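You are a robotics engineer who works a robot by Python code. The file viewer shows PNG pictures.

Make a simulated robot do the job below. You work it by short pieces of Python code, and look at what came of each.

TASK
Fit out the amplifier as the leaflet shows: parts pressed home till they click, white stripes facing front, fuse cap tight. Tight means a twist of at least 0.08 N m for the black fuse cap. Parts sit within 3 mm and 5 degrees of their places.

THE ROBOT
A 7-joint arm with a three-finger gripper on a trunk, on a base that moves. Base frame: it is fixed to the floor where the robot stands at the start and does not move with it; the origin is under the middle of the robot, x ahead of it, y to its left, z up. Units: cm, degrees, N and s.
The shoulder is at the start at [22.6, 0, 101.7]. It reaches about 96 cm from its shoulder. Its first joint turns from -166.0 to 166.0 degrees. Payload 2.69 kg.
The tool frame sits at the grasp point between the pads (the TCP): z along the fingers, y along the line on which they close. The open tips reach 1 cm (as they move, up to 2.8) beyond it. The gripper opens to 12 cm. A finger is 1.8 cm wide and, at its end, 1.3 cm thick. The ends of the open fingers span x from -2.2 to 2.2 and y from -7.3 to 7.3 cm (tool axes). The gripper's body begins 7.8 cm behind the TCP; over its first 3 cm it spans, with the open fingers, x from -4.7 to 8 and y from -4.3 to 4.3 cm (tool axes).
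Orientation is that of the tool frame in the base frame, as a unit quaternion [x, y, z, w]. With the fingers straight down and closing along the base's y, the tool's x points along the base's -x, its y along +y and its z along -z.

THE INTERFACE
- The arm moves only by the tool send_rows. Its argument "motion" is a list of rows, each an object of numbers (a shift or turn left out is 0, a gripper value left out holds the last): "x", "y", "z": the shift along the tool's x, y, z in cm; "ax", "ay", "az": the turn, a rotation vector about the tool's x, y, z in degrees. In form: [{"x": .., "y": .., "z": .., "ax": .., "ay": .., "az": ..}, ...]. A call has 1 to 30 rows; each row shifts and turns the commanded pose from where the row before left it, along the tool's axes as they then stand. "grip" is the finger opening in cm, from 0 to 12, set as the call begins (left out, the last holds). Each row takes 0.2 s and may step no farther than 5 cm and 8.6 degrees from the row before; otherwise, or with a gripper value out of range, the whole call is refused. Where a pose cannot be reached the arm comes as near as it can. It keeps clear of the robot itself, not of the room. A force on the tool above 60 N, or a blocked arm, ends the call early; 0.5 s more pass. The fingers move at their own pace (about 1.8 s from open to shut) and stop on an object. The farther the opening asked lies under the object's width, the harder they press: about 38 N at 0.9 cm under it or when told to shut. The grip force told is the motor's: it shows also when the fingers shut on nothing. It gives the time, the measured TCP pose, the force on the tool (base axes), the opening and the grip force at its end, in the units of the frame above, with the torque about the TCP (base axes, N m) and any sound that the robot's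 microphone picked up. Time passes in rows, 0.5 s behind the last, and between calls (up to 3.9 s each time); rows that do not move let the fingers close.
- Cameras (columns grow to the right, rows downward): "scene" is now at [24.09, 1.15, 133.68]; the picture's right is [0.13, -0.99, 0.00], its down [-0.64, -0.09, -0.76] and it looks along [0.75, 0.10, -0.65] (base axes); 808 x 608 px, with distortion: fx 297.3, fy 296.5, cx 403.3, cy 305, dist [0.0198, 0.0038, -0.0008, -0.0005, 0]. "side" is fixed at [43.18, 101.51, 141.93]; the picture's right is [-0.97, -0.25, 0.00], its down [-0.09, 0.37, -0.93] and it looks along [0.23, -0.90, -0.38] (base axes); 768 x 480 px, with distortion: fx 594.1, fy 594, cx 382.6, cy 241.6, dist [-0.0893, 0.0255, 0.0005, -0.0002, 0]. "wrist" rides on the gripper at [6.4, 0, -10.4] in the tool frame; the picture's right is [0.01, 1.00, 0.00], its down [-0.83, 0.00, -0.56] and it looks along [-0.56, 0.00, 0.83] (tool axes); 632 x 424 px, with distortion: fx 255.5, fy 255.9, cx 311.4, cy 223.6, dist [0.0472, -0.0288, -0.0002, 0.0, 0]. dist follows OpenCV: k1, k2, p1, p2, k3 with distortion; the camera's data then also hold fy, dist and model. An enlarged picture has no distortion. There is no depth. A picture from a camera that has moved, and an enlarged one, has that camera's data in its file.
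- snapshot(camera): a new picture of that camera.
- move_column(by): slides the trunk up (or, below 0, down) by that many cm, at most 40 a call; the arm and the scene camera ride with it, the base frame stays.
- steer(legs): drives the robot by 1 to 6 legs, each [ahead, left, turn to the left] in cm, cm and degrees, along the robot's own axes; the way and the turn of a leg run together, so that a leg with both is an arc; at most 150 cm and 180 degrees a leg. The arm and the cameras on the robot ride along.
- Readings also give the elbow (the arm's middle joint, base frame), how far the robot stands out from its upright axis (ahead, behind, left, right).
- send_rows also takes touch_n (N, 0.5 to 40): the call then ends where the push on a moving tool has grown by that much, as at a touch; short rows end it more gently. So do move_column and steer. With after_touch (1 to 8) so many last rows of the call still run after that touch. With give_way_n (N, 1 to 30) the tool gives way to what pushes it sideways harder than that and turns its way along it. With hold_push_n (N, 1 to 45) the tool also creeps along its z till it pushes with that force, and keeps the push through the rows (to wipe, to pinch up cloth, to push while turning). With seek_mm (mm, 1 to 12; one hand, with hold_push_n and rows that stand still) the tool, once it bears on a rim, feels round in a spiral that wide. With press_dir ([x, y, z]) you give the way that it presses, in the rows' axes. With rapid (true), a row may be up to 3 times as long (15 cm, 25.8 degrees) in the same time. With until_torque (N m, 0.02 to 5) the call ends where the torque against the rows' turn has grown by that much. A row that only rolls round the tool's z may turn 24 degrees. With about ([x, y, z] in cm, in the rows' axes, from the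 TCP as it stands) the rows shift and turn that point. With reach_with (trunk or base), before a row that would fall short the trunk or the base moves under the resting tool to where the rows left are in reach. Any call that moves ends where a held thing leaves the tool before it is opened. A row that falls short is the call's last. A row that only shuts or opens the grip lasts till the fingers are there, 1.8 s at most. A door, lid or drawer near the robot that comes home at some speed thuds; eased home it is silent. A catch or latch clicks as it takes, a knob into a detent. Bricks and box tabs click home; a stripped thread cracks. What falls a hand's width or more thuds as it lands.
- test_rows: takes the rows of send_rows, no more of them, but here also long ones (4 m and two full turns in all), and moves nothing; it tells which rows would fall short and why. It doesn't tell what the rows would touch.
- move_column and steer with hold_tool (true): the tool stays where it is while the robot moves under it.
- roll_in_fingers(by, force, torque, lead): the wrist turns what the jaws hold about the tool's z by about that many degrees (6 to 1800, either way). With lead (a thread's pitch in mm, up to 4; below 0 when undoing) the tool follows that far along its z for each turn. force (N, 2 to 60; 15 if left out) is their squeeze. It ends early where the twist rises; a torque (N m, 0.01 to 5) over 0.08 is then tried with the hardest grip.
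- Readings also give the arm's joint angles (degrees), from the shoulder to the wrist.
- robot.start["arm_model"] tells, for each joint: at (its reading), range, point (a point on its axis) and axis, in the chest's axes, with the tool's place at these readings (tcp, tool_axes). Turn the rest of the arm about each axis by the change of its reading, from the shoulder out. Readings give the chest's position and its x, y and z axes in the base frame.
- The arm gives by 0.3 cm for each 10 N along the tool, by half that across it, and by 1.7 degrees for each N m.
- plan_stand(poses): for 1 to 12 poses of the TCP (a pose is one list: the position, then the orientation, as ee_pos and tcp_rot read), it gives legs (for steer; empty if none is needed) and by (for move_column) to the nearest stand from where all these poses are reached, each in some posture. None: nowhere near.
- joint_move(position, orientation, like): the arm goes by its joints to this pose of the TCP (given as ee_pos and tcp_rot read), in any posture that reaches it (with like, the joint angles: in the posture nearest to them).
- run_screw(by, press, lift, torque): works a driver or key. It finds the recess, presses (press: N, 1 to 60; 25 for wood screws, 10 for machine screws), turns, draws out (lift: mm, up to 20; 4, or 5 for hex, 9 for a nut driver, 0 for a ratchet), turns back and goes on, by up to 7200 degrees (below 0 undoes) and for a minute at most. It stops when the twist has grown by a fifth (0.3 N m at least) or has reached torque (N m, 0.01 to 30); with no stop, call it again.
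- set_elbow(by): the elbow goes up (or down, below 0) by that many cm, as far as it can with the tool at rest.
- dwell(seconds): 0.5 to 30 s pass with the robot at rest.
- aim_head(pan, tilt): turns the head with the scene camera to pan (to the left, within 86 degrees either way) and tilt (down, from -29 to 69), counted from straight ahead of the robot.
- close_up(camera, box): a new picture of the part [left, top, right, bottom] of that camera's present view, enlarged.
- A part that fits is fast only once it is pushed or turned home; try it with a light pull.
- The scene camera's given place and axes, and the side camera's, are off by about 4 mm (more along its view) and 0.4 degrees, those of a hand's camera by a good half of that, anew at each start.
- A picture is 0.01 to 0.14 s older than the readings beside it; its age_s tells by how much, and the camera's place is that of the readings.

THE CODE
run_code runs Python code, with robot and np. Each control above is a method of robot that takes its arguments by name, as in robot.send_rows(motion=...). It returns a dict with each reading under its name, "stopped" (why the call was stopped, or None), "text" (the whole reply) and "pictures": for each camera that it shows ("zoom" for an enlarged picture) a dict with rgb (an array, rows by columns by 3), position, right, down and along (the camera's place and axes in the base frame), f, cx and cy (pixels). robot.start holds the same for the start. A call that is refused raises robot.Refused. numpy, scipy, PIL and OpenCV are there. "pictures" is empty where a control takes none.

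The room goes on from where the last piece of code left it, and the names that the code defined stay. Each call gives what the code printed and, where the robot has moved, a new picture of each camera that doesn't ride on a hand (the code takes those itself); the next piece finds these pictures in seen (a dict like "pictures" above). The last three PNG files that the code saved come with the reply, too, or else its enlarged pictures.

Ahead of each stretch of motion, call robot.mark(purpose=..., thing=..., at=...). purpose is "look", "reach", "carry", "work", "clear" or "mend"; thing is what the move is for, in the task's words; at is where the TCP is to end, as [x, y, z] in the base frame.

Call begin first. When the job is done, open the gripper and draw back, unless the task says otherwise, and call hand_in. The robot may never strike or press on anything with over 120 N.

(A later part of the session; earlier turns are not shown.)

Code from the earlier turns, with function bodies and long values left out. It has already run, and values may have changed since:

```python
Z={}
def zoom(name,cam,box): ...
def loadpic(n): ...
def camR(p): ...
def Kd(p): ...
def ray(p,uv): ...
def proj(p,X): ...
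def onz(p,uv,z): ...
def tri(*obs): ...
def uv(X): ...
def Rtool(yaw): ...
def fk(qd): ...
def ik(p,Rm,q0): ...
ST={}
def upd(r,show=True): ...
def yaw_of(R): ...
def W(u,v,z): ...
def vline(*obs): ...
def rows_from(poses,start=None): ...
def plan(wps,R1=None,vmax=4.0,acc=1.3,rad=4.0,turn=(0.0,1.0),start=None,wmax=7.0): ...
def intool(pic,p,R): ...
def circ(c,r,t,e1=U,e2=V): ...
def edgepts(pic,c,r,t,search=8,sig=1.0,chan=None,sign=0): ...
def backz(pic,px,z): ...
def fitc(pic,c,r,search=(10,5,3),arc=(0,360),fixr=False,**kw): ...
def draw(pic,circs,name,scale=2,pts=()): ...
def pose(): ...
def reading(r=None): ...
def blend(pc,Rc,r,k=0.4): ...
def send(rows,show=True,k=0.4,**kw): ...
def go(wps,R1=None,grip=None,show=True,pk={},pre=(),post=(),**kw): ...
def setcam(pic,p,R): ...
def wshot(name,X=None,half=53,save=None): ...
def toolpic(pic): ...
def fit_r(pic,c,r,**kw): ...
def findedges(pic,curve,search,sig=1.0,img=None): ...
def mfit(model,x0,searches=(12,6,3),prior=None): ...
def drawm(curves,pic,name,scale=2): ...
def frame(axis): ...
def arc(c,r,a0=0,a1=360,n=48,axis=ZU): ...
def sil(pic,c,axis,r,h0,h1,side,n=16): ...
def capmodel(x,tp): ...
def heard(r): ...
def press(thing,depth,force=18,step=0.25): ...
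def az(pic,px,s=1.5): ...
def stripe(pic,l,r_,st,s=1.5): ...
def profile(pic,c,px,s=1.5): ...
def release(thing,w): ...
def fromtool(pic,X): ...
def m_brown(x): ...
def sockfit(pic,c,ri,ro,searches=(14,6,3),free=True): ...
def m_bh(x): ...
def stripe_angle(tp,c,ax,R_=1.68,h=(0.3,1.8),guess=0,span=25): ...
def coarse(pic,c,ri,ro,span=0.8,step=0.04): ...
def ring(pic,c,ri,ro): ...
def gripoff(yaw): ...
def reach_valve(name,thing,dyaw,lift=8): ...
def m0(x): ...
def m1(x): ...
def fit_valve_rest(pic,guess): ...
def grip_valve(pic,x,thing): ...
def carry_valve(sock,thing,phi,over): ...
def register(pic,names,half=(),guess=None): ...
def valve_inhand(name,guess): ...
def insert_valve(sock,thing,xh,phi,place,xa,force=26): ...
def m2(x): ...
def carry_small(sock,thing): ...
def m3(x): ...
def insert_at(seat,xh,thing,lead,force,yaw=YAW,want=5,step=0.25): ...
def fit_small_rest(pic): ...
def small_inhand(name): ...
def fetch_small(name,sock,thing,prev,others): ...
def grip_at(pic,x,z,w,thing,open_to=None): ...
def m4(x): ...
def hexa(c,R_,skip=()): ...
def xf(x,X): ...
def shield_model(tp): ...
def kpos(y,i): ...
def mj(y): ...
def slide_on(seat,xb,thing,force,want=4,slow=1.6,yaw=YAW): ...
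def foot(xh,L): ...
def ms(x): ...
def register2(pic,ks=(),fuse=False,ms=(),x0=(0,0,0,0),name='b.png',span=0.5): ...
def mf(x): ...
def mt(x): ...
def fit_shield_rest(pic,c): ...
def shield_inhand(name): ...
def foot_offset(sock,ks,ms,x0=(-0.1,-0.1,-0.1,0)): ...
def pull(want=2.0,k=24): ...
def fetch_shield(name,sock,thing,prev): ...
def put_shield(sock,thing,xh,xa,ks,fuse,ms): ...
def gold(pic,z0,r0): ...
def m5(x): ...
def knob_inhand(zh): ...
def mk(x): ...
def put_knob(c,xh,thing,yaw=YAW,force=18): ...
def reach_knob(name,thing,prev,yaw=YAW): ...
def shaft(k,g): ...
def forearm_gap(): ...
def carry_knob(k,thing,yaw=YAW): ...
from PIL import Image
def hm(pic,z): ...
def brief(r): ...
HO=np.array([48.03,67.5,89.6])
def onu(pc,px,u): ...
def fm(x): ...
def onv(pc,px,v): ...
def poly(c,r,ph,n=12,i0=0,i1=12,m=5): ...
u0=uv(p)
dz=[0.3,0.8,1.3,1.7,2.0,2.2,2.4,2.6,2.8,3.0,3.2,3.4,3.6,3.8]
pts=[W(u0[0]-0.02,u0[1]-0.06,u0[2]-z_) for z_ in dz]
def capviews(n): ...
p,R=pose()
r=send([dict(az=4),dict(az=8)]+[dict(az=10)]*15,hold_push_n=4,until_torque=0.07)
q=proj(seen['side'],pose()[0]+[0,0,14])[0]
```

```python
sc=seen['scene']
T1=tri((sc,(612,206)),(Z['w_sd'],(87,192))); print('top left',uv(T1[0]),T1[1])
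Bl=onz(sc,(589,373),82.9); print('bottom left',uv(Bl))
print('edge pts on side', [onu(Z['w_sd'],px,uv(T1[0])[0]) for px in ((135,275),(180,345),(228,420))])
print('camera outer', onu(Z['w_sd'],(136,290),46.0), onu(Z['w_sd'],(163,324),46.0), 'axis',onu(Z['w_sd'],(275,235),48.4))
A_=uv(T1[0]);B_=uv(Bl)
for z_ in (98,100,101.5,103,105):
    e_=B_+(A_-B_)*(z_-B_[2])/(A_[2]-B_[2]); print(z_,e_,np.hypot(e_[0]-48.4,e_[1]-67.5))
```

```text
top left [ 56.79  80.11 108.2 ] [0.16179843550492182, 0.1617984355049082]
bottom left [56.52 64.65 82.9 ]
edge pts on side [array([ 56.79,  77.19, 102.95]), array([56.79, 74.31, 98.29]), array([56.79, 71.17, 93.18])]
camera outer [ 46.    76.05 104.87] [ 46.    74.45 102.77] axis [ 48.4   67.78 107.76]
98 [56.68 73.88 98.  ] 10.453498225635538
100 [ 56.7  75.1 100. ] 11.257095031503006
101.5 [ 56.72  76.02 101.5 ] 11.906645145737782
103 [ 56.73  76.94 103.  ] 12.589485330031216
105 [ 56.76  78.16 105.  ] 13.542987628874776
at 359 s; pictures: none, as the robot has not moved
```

```python
r=send([dict(az=3)]+[dict(az=6)]*27,hold_push_n=4,until_torque=0.10)
print([l for l in r['text'].split('\n') if l.startswith(('joints allow','joint angles'))])
capviews('t2')
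```

```text
t=365.4 uvz=[48.45 67.49 92.99] yaw=43.4 lean_uv=[-0.11 -0.02] Fuvz=[ 0.57 -0.73  3.1 ] T=[0.07, 0.02, 0.03] w=2.43 gf=32.6 elb=[ 50.  31. 116.] j7=154.9 stop=None
   off cmd [ 0.02  0.01 -0.07] [ 0.27 -0.02  0.3 ]
['joint angles: [112.5, 111.9, -79.5, 117.1, -65.7, 88.9, 154.9]', "joints allow a turn about the tool's z of: [0.0, -330.0]"]
at 365 s; pictures: scene, side, a.png, b.png, c.png
```

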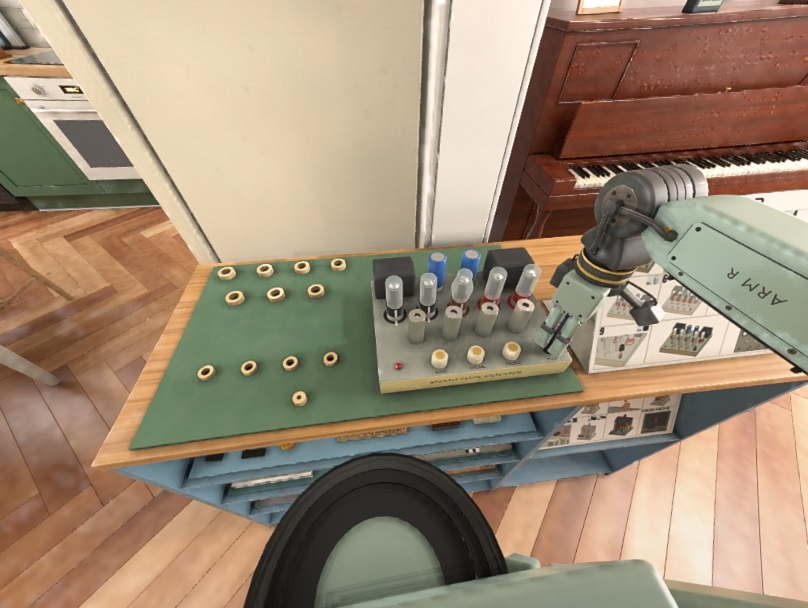

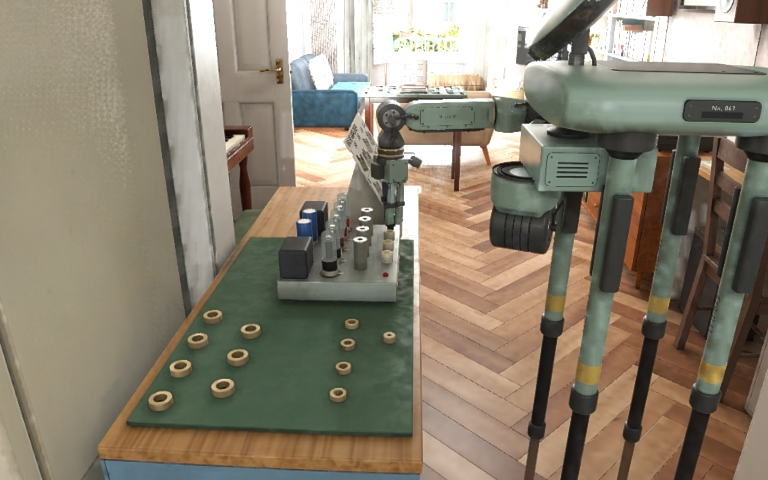

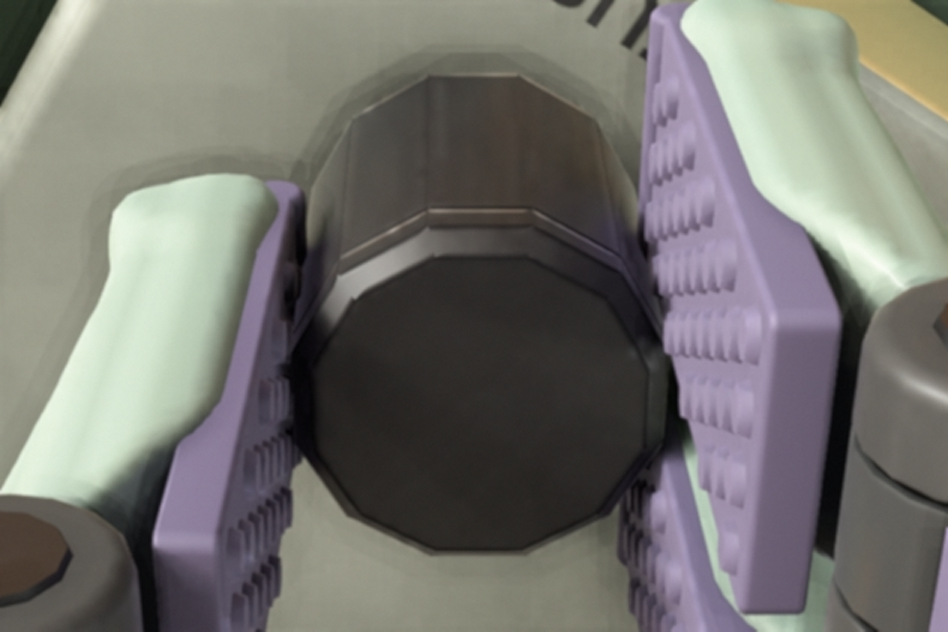

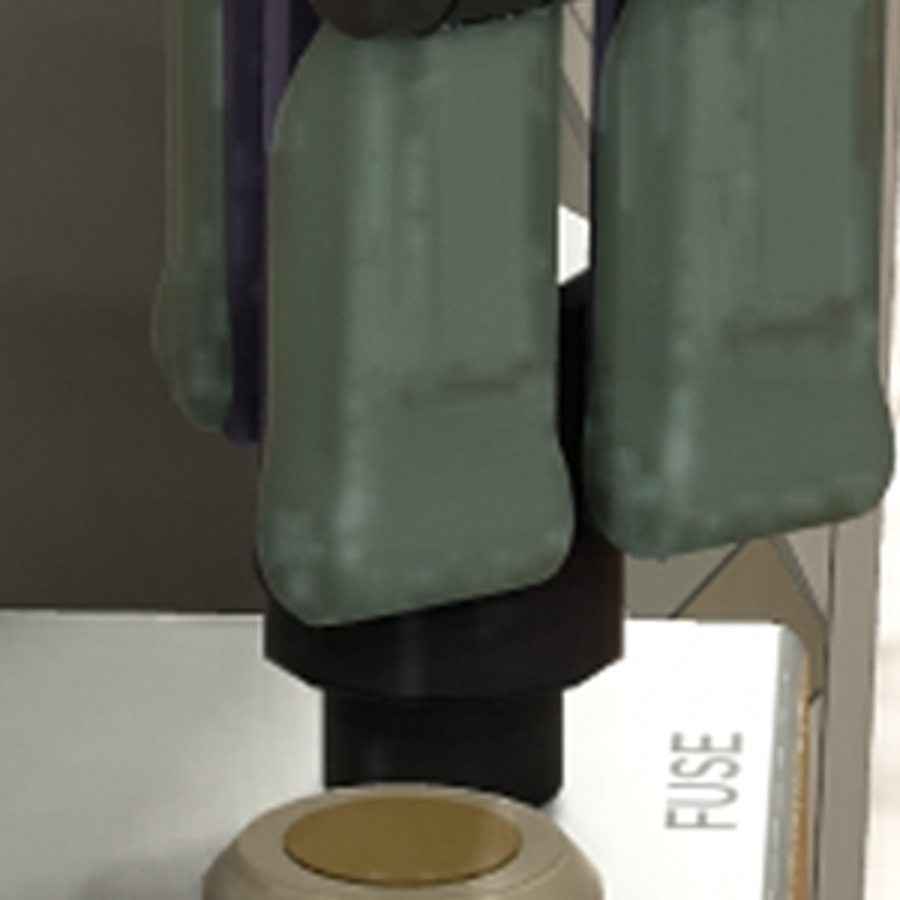

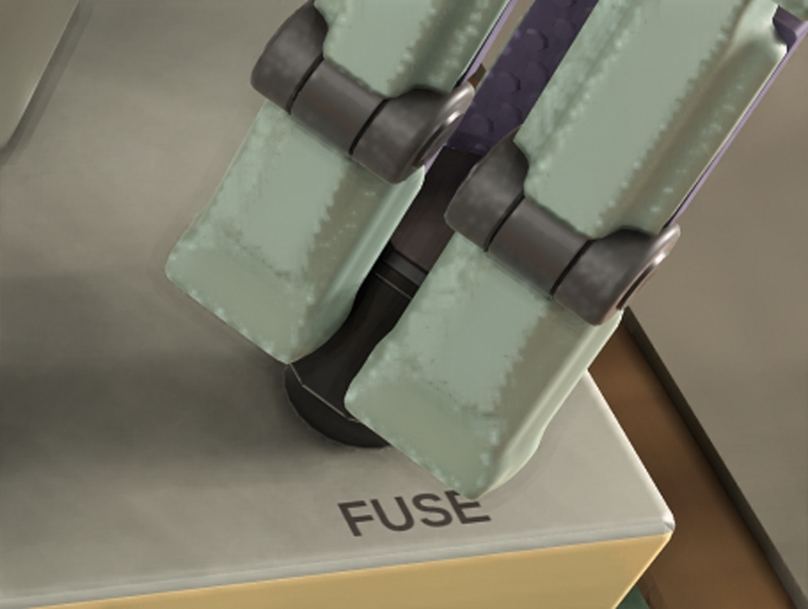

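```python
r=send([dict(az=2.5)]*5,hold_push_n=4,until_torque=0.10)
print([l for l in r['text'].split('\n') if l.startswith(('joints allow','joint angles'))])
s_=robot.snapshot(camera='wrist'); print([k for k in s_.keys()], s_.get('torque'))
```

```text
t=366.7 uvz=[48.46 67.48 92.99] yaw=30.9 lean_uv=[-0.12  0.11] Fuvz=[-0.06 -0.29  3.6 ] T=[0.0, -0.01, 0.02] w=2.43 gf=32.5 elb=[ 50.  31. 116.] j7=167.6 stop=None
   off cmd [ 0.02 -0.01 -0.04] [ 0.19 -0.14  0.1 ]
['joint angles: [112.4, 111.1, -79.0, 117.1, -66.2, 89.6, 167.6]', "joints allow a turn about the tool's z of: [0.0, -340.0]"]
['stopped', 'text', 'taken', 'pictures'] None
at 367 s; pictures: scene, side
```

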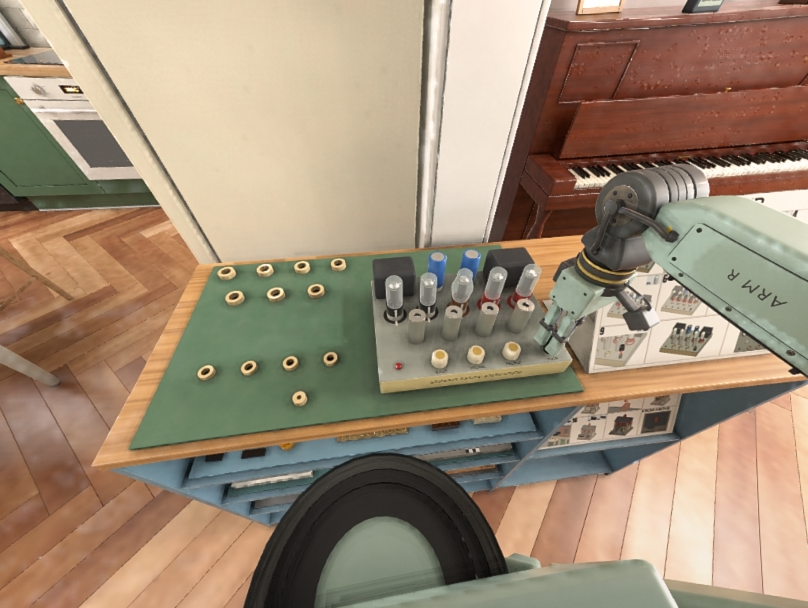

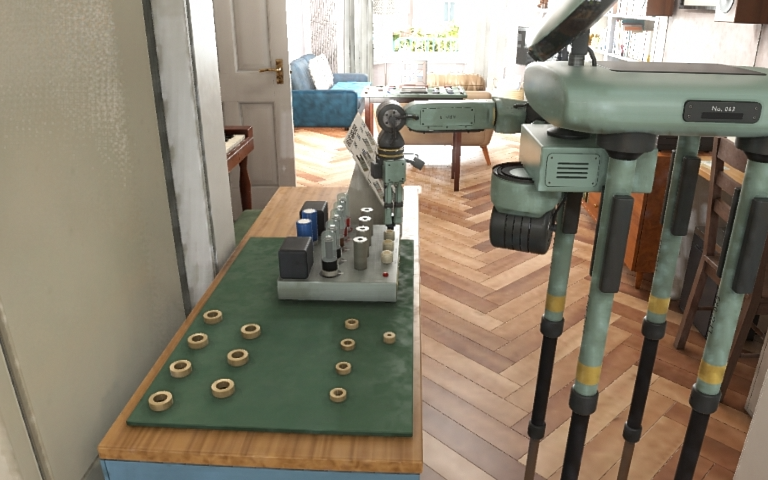

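```python
p,R=pose()
robot.mark(purpose='work',thing='fuse cap',at=list(p))
r=send([{}],grip=3.4)
r=send([dict(az=-10),dict(az=-20)]+[dict(az=-24)]*10+[dict(az=-20),dict(az=-10)])
capviews('t3')
```

```text
t=367.9 uvz=[48.46 67.48 92.99] yaw=30.9 lean_uv=[-0.12  0.11] Fuvz=[-0.31 -0.04  0.5 ] T=[0.01, 0.02, 0.0] w=3.36 gf=0.0 elb=[ 50.  31. 116.] j7=167.6 stop=None
   >> ['mean force: [0.45, -0.23, 0.3]']
   off cmd [ 0.01 -0.   -0.03] [ 0.12 -0.08  0.06]
t=371.4 uvz=[48.48 67.46 92.84] yaw=-29.2 lean_uv=[-0.1   0.05] Fuvz=[ 0.14  0.18 -0.3 ] T=[0.01, 0.02, 0.02] w=3.36 gf=0.1 elb=[ 52.  32. 110.] j7=-128.9 stop=None
   off cmd [ 0.02 -0.03 -0.17] [ 0.04  0.   -0.  ]
at 371 s; pictures: scene, side, a.png, b.png, c.png
```

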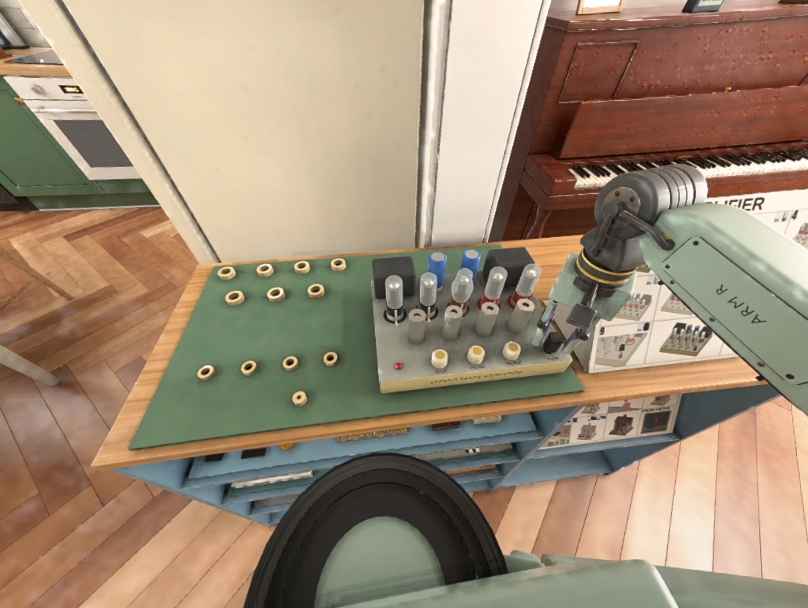

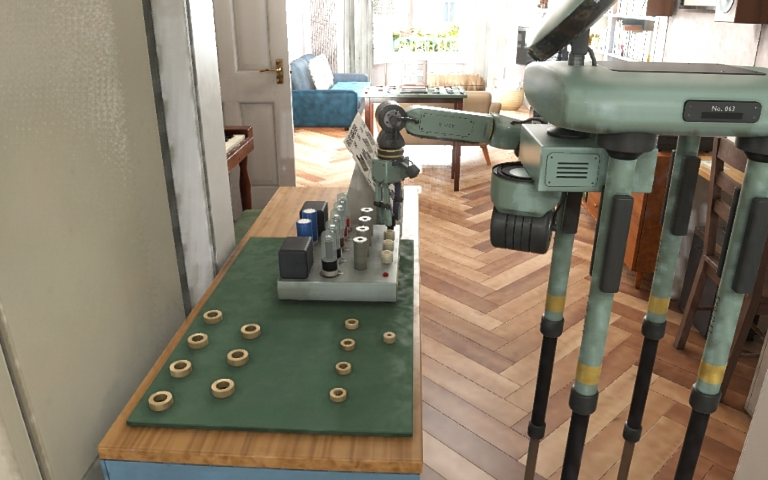

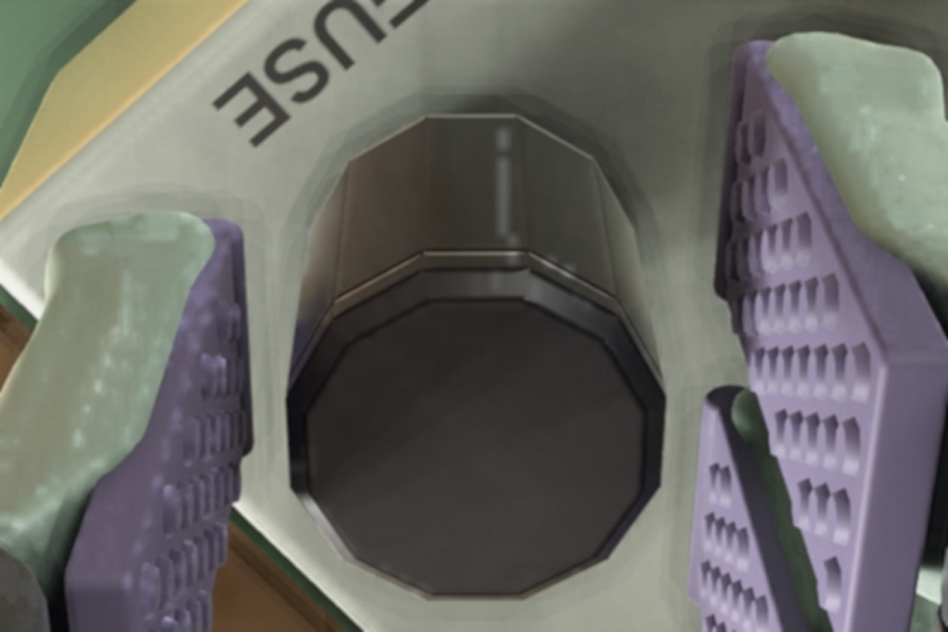

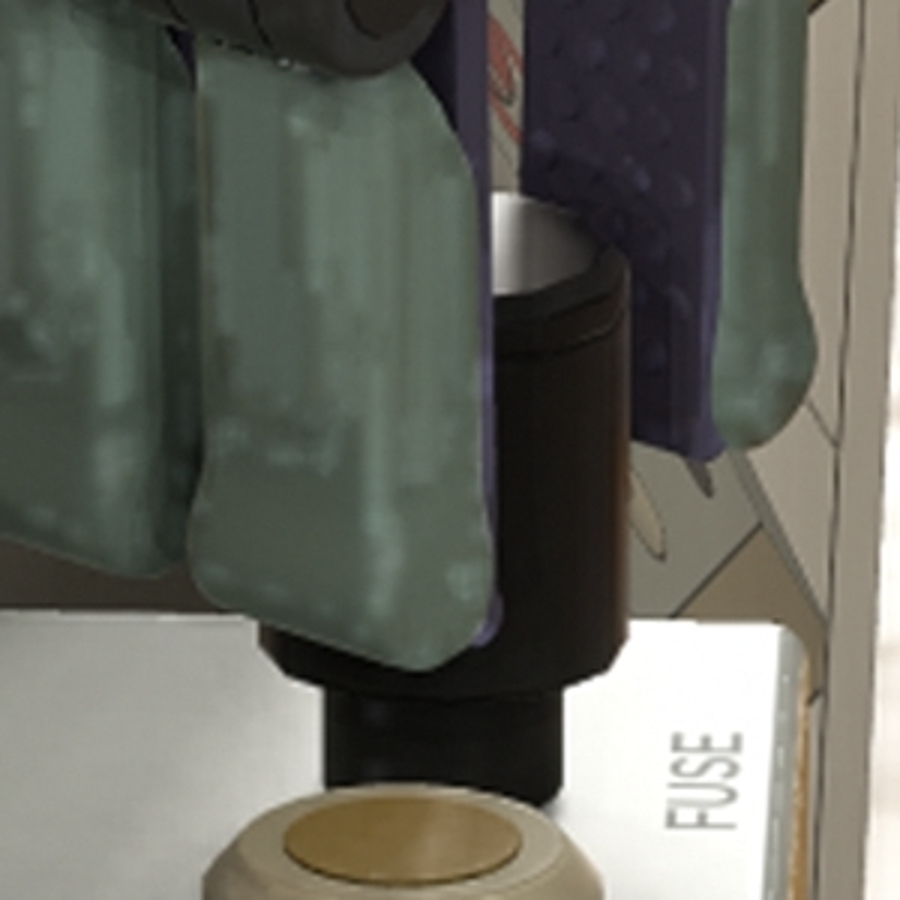

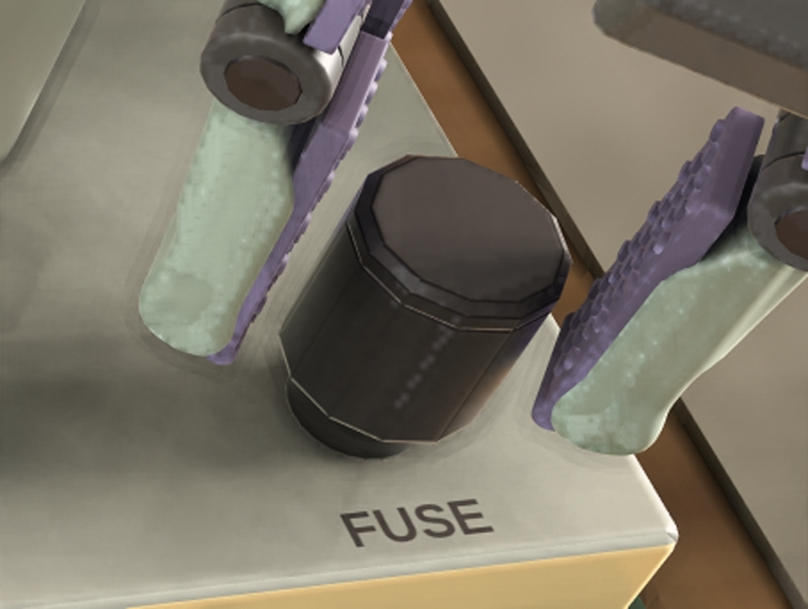

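```python
r=send([{}],grip=1.5)
r=send([dict(az=3)]+[dict(az=6)]*29,hold_push_n=4,until_torque=0.09)
print([l for l in r['text'].split('\n') if l.startswith(('joints allow','joint angles'))])
capviews('t4')
```

```text
t=372.3 uvz=[48.54 67.56 92.8 ] yaw=-29.2 lean_uv=[ 0.1  -0.05] Fuvz=[ 1.75 -1.47 -0.5 ] T=[-0.11, 0.02, -0.01] w=2.49 gf=34.9 elb=[ 52.  32. 110.] j7=-128.8 stop=None
   >> ['mean force: [-0.27, -1.15, 0.15]']
   off cmd [ 0.08  0.08 -0.14] [-0.2   0.06 -0.  ]
t=378.8 uvz=[48.43 67.52 92.74] yaw=154.1 lean_uv=[-0.31  0.14] Fuvz=[-1.47 -0.73  3.3 ] T=[0.23, -0.01, 0.02] w=2.49 gf=34.7 elb=[ 50.  31. 115.] j7=44.5 stop=None
   off cmd [-0.06  0.01 -0.14] [ 0.33 -0.07  0.31]
['joint angles: [112.5, 111.5, -79.4, 117.3, -65.9, 88.9, 44.5]', "joints allow a turn about the tool's z of: [0.0, -220.0]"]
at 379 s; pictures: scene, side, a.png, b.png, c.png
```

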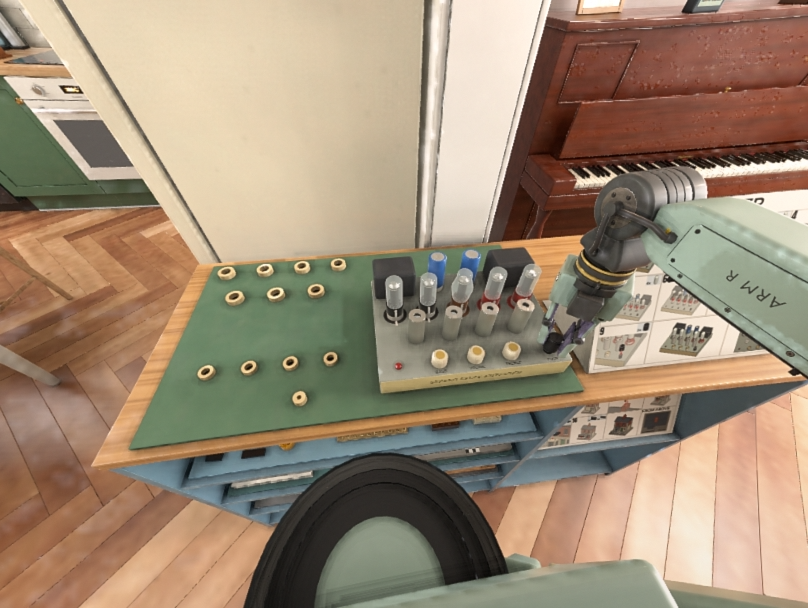

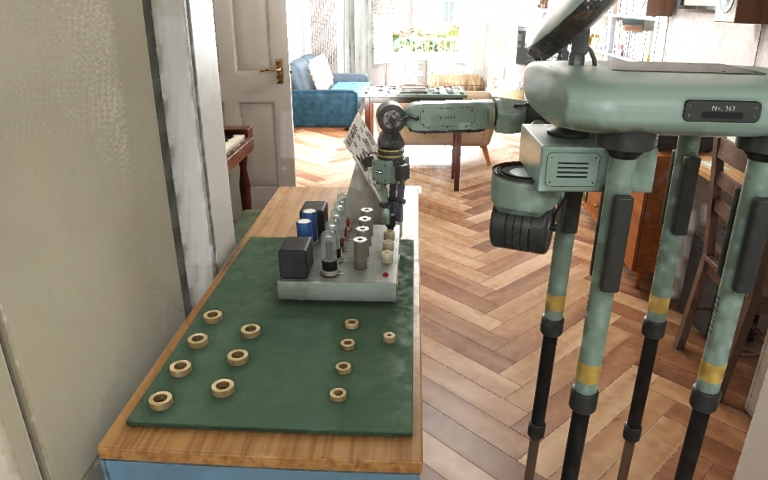

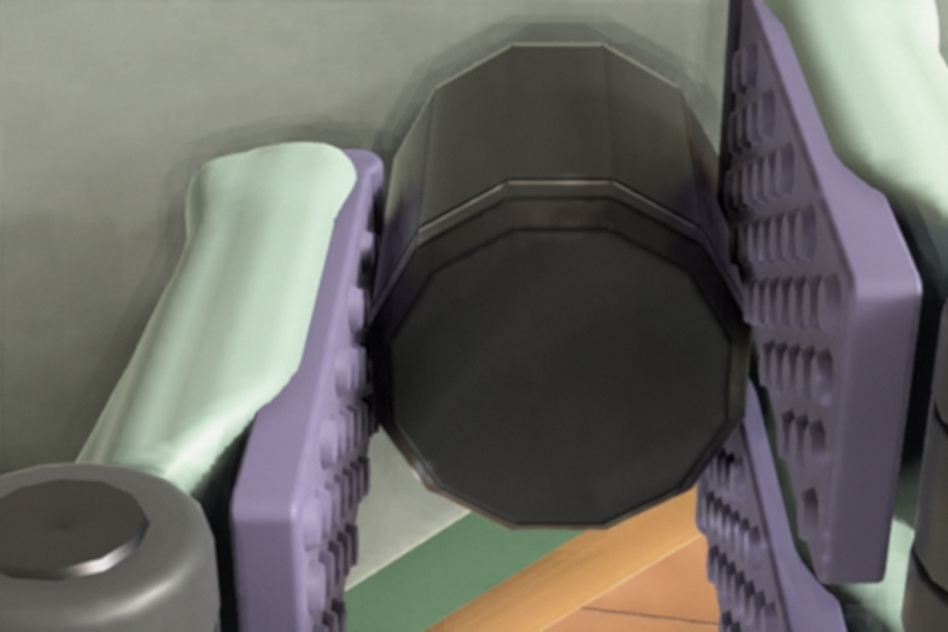

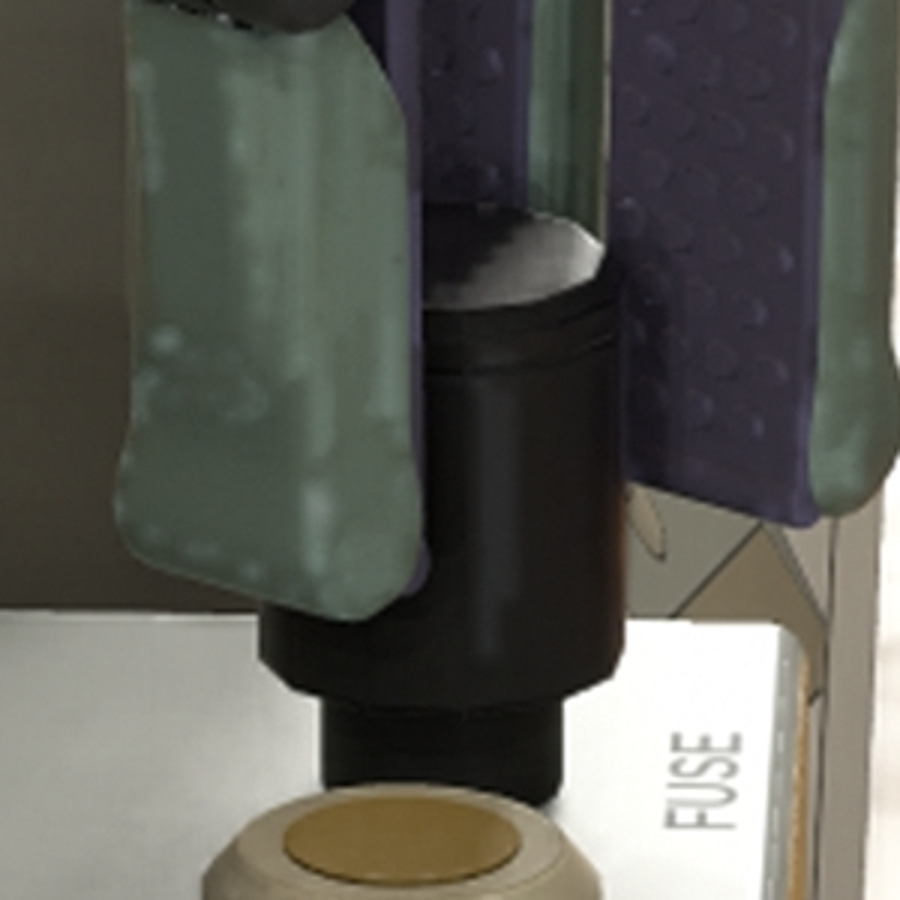

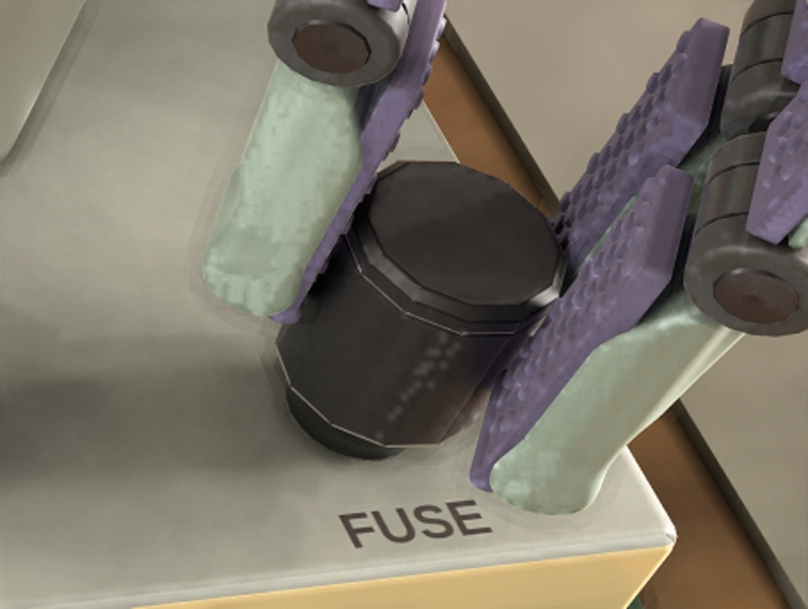

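```python
r=send([dict(az=3)]+[dict(az=5)]*23,hold_push_n=4,until_torque=0.09)
print([l for l in r['text'].split('\n') if l.startswith(('joints allow','joint angles'))])
capviews('t5')
```

```text
t=384.0 uvz=[48.34 67.61 92.59] yaw=35.7 lean_uv=[0.44 0.17] Fuvz=[ 1.55 -1.94  6.6 ] T=[-0.16, -0.24, -0.03] w=2.49 gf=34.2 elb=[ 49.  31. 116.] j7=162.5 stop=None
   off cmd [-0.12  0.1  -0.24] [-0.54 -0.22 -0.19]
['joint angles: [112.7, 112.8, -80.1, 117.5, -65.7, 87.8, 162.5]', "joints allow a turn about the tool's z of: [0.0, -340.0]"]
at 384 s; pictures: scene, side, a.png, b.png, c.png
```

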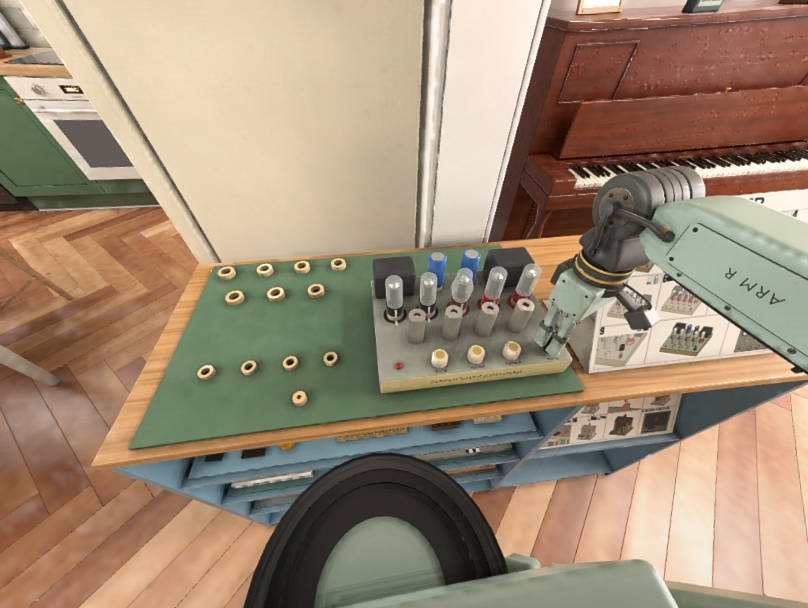

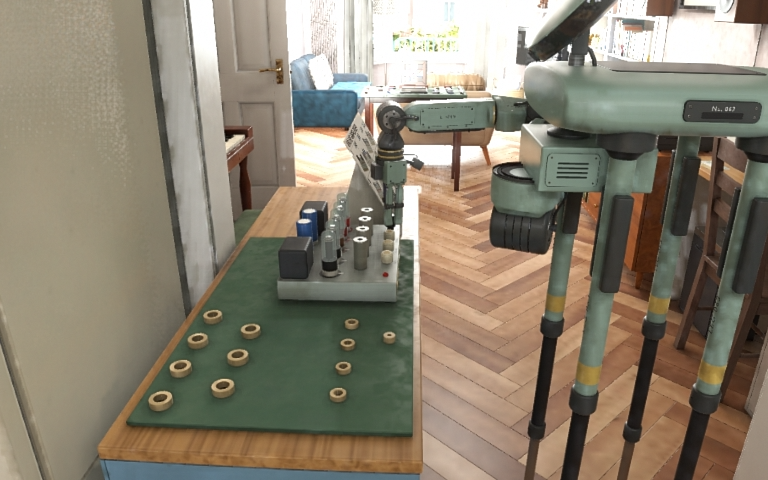

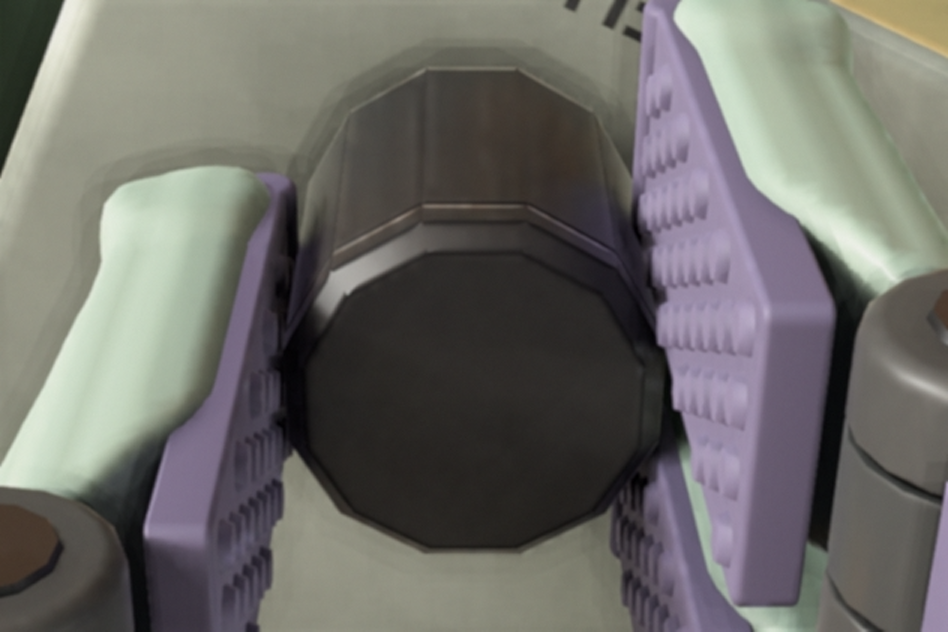

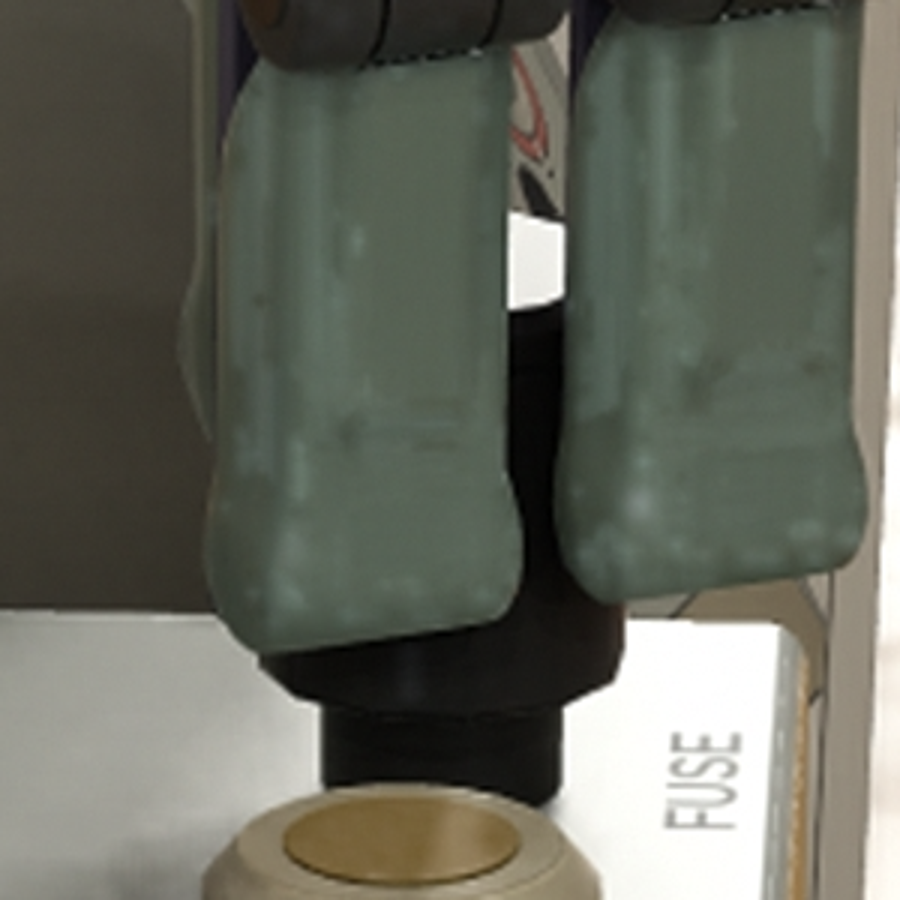

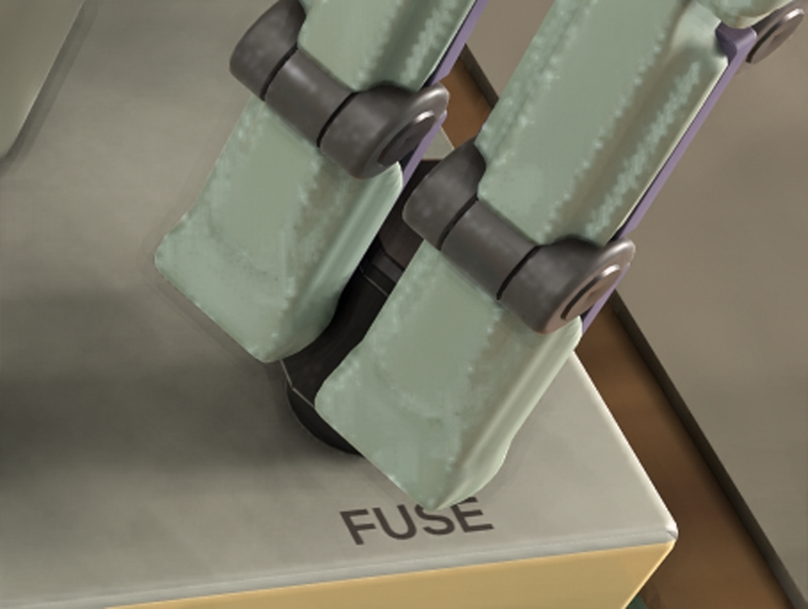

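```python
p,R=pose()
robot.mark(purpose='work',thing='fuse cap',at=list(p))
r=send([{}],grip=3.4)
r=send([dict(az=-10),dict(az=-20)]+[dict(az=-24)]*10+[dict(az=-20),dict(az=-10)])
wshot('cap_t6',W(48.1,67.45,90.3),half=60,save='a.png')
r=send([{}],grip=1.5)
r=send([dict(az=3)]+[dict(az=5)]*29,hold_push_n=4,until_torque=0.09)
print([l for l in r['text'].split('\n') if l.startswith(('joints allow','joint angles'))])
capviews('t7')
```

```text
t=384.9 uvz=[48.33 67.6  92.59] yaw=35.6 lean_uv=[0.33 0.15] Fuvz=[ 0.35 -0.27 -0.1 ] T=[0.0, 0.05, 0.0] w=3.34 gf=0.1 elb=[ 50.  31. 116.] j7=162.7 stop=None
   >> ['mean force: [0.03, -0.06, 0.4]']
   off cmd [-0.09  0.05 -0.14] [-0.21 -0.09 -0.22]
t=388.3 uvz=[48.49 67.5  92.58] yaw=-23.8 lean_uv=[-0.15 -0.06] Fuvz=[0.73 0.57 0.2 ] T=[0.0, -0.01, 0.0] w=3.34 gf=0.2 elb=[ 52.  32. 110.] j7=-134.2 stop=None
   off cmd [ 0.1  -0.07 -0.1 ] [0.3  0.25 0.46]
t=389.2 uvz=[48.5  67.48 92.58] yaw=-24.1 lean_uv=[-0.11  0.05] Fuvz=[-0.08 -1.41 -0.6 ] T=[-0.02, 0.01, 0.0] w=2.49 gf=34.5 elb=[ 52.  32. 110.] j7=-133.9 stop=None
   >> ['mean force: [-0.64, -0.53, 0.15]']
   off cmd [ 0.08 -0.06 -0.06] [ 0.16  0.04 -0.08]
t=395.6 uvz=[48.45 67.58 92.54] yaw=-172.0 lean_uv=[ 0.31 -0.27] Fuvz=[ 0.35 -3.84  4.7 ] T=[0.02, -0.01, 0.01] w=2.49 gf=33.4 elb=[ 50.  31. 116.] j7=10.5 stop=None
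   off cmd [-0.01  0.06 -0.07] [-0.38  0.25  0.1 ]
['joint angles: [112.3, 112.0, -80.0, 117.5, -66.1, 88.6, 10.5]', "joints allow a turn about the tool's z of: [0.0, -190.0]"]
at 396 s; pictures: scene, side, a.png, b.png, c.png
```

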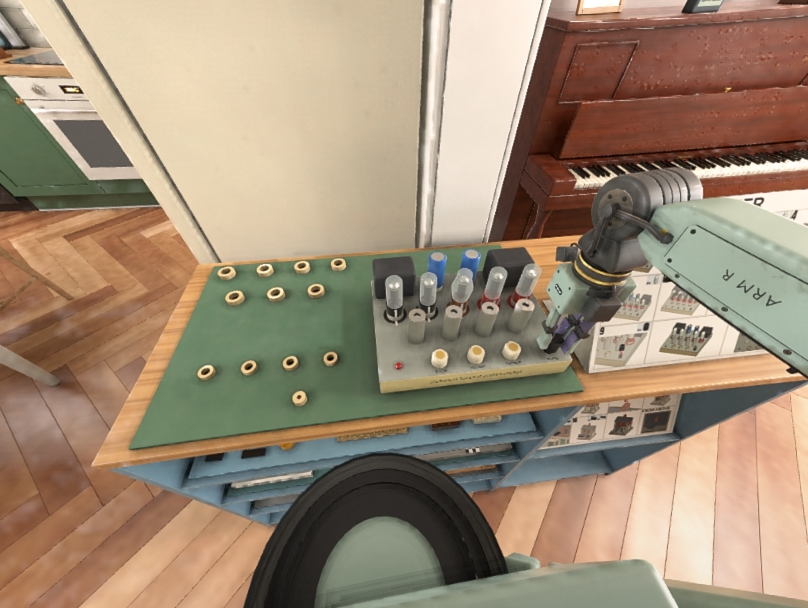

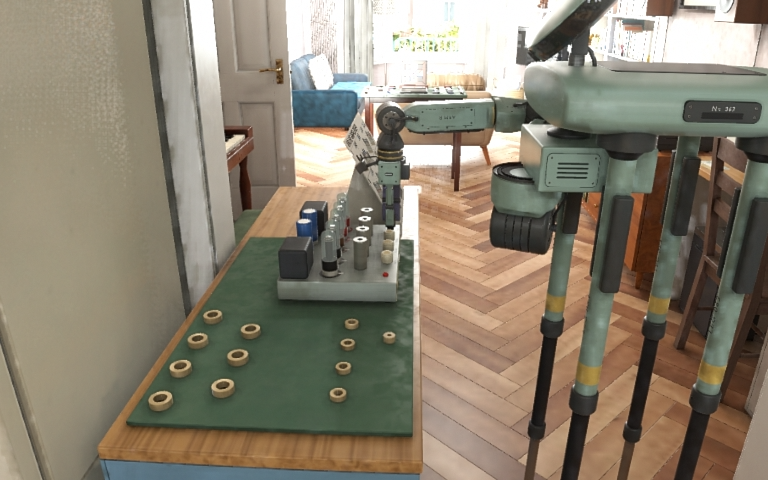

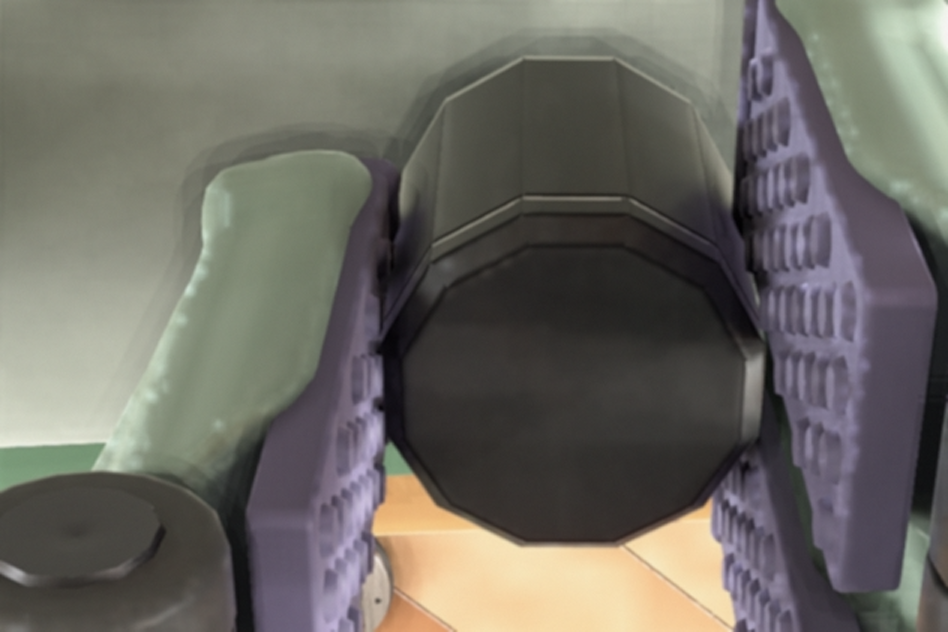

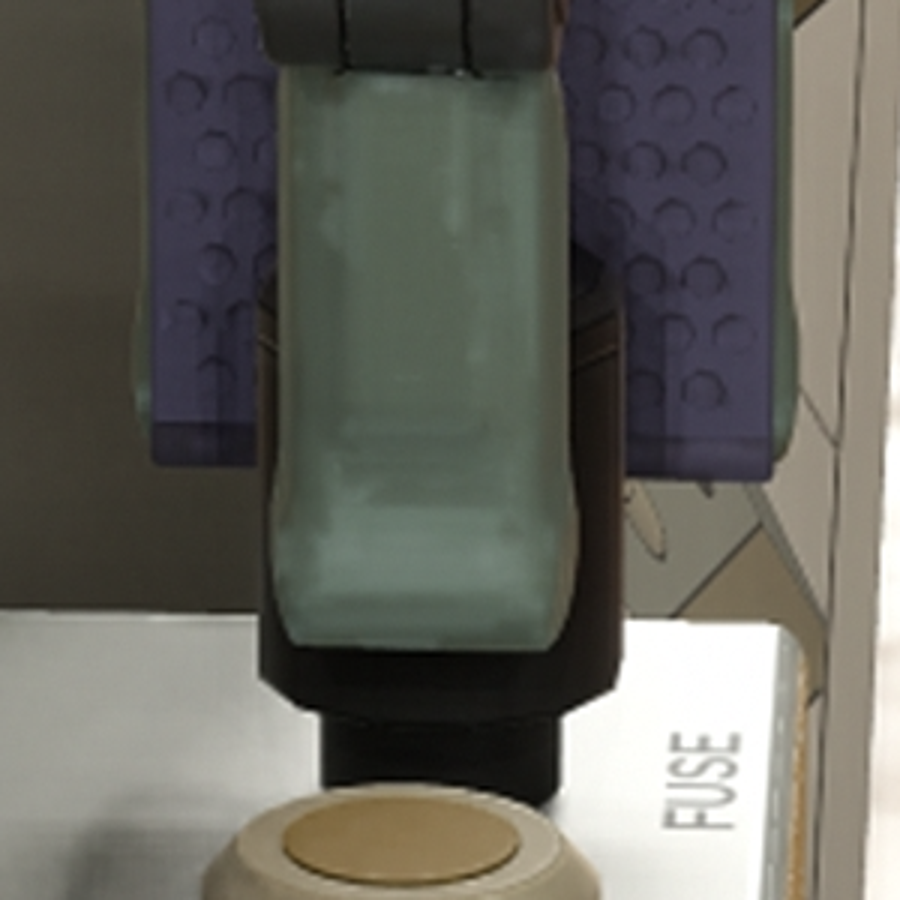

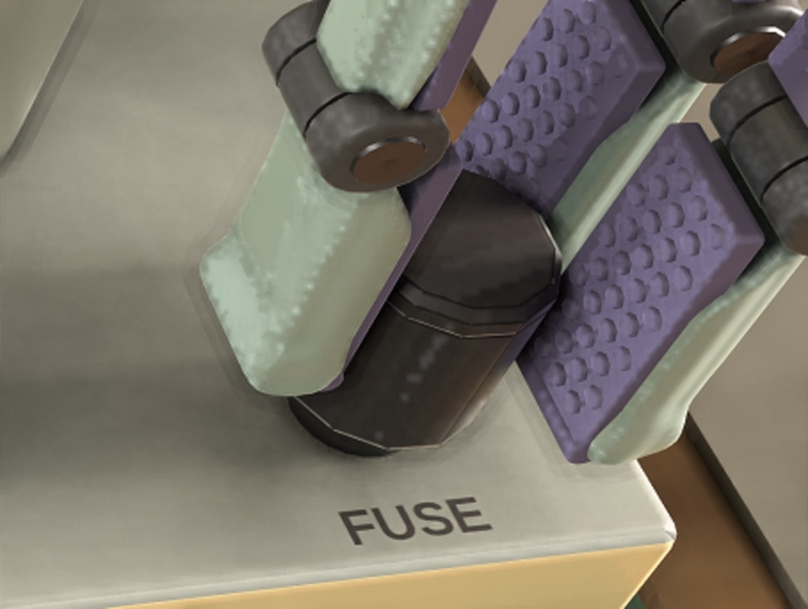

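```python
r=send([dict(az=3)]+[dict(az=5)]*29,hold_push_n=4,until_torque=0.09)
print([l for l in r['text'].split('\n') if l.startswith(('joints allow','joint angles'))])
capviews('t8')
```

```text
t=398.5 uvz=[48.44 67.61 92.52] yaw=137.3 lean_uv=[ 0.03 -0.16] Fuvz=[ 1.08  0.8  -0.1 ] T=[-0.06, -0.05, 0.01] w=2.44 gf=33.4 elb=[ 50.  31. 116.] j7=61.1 stop=stopped in row 12: the arm was blocked (arm near the robot's body); the commanded pose is now the measured one
   >> ['stops so far: 1', "stopped in row 12: the arm was blocked (arm near the robot's body); the commanded pose is now the measured one"]
   off cmd [-0.02  0.07 -0.06] [ 0.22  0.24 97.37]
['joint angles: [112.4, 112.2, -79.8, 117.4, -65.9, 88.6, 61.1]', "joints allow a turn about the tool's z of: [0.0, -240.0]"]
at 398 s; pictures: scene, side, a.png, b.png, c.png
```

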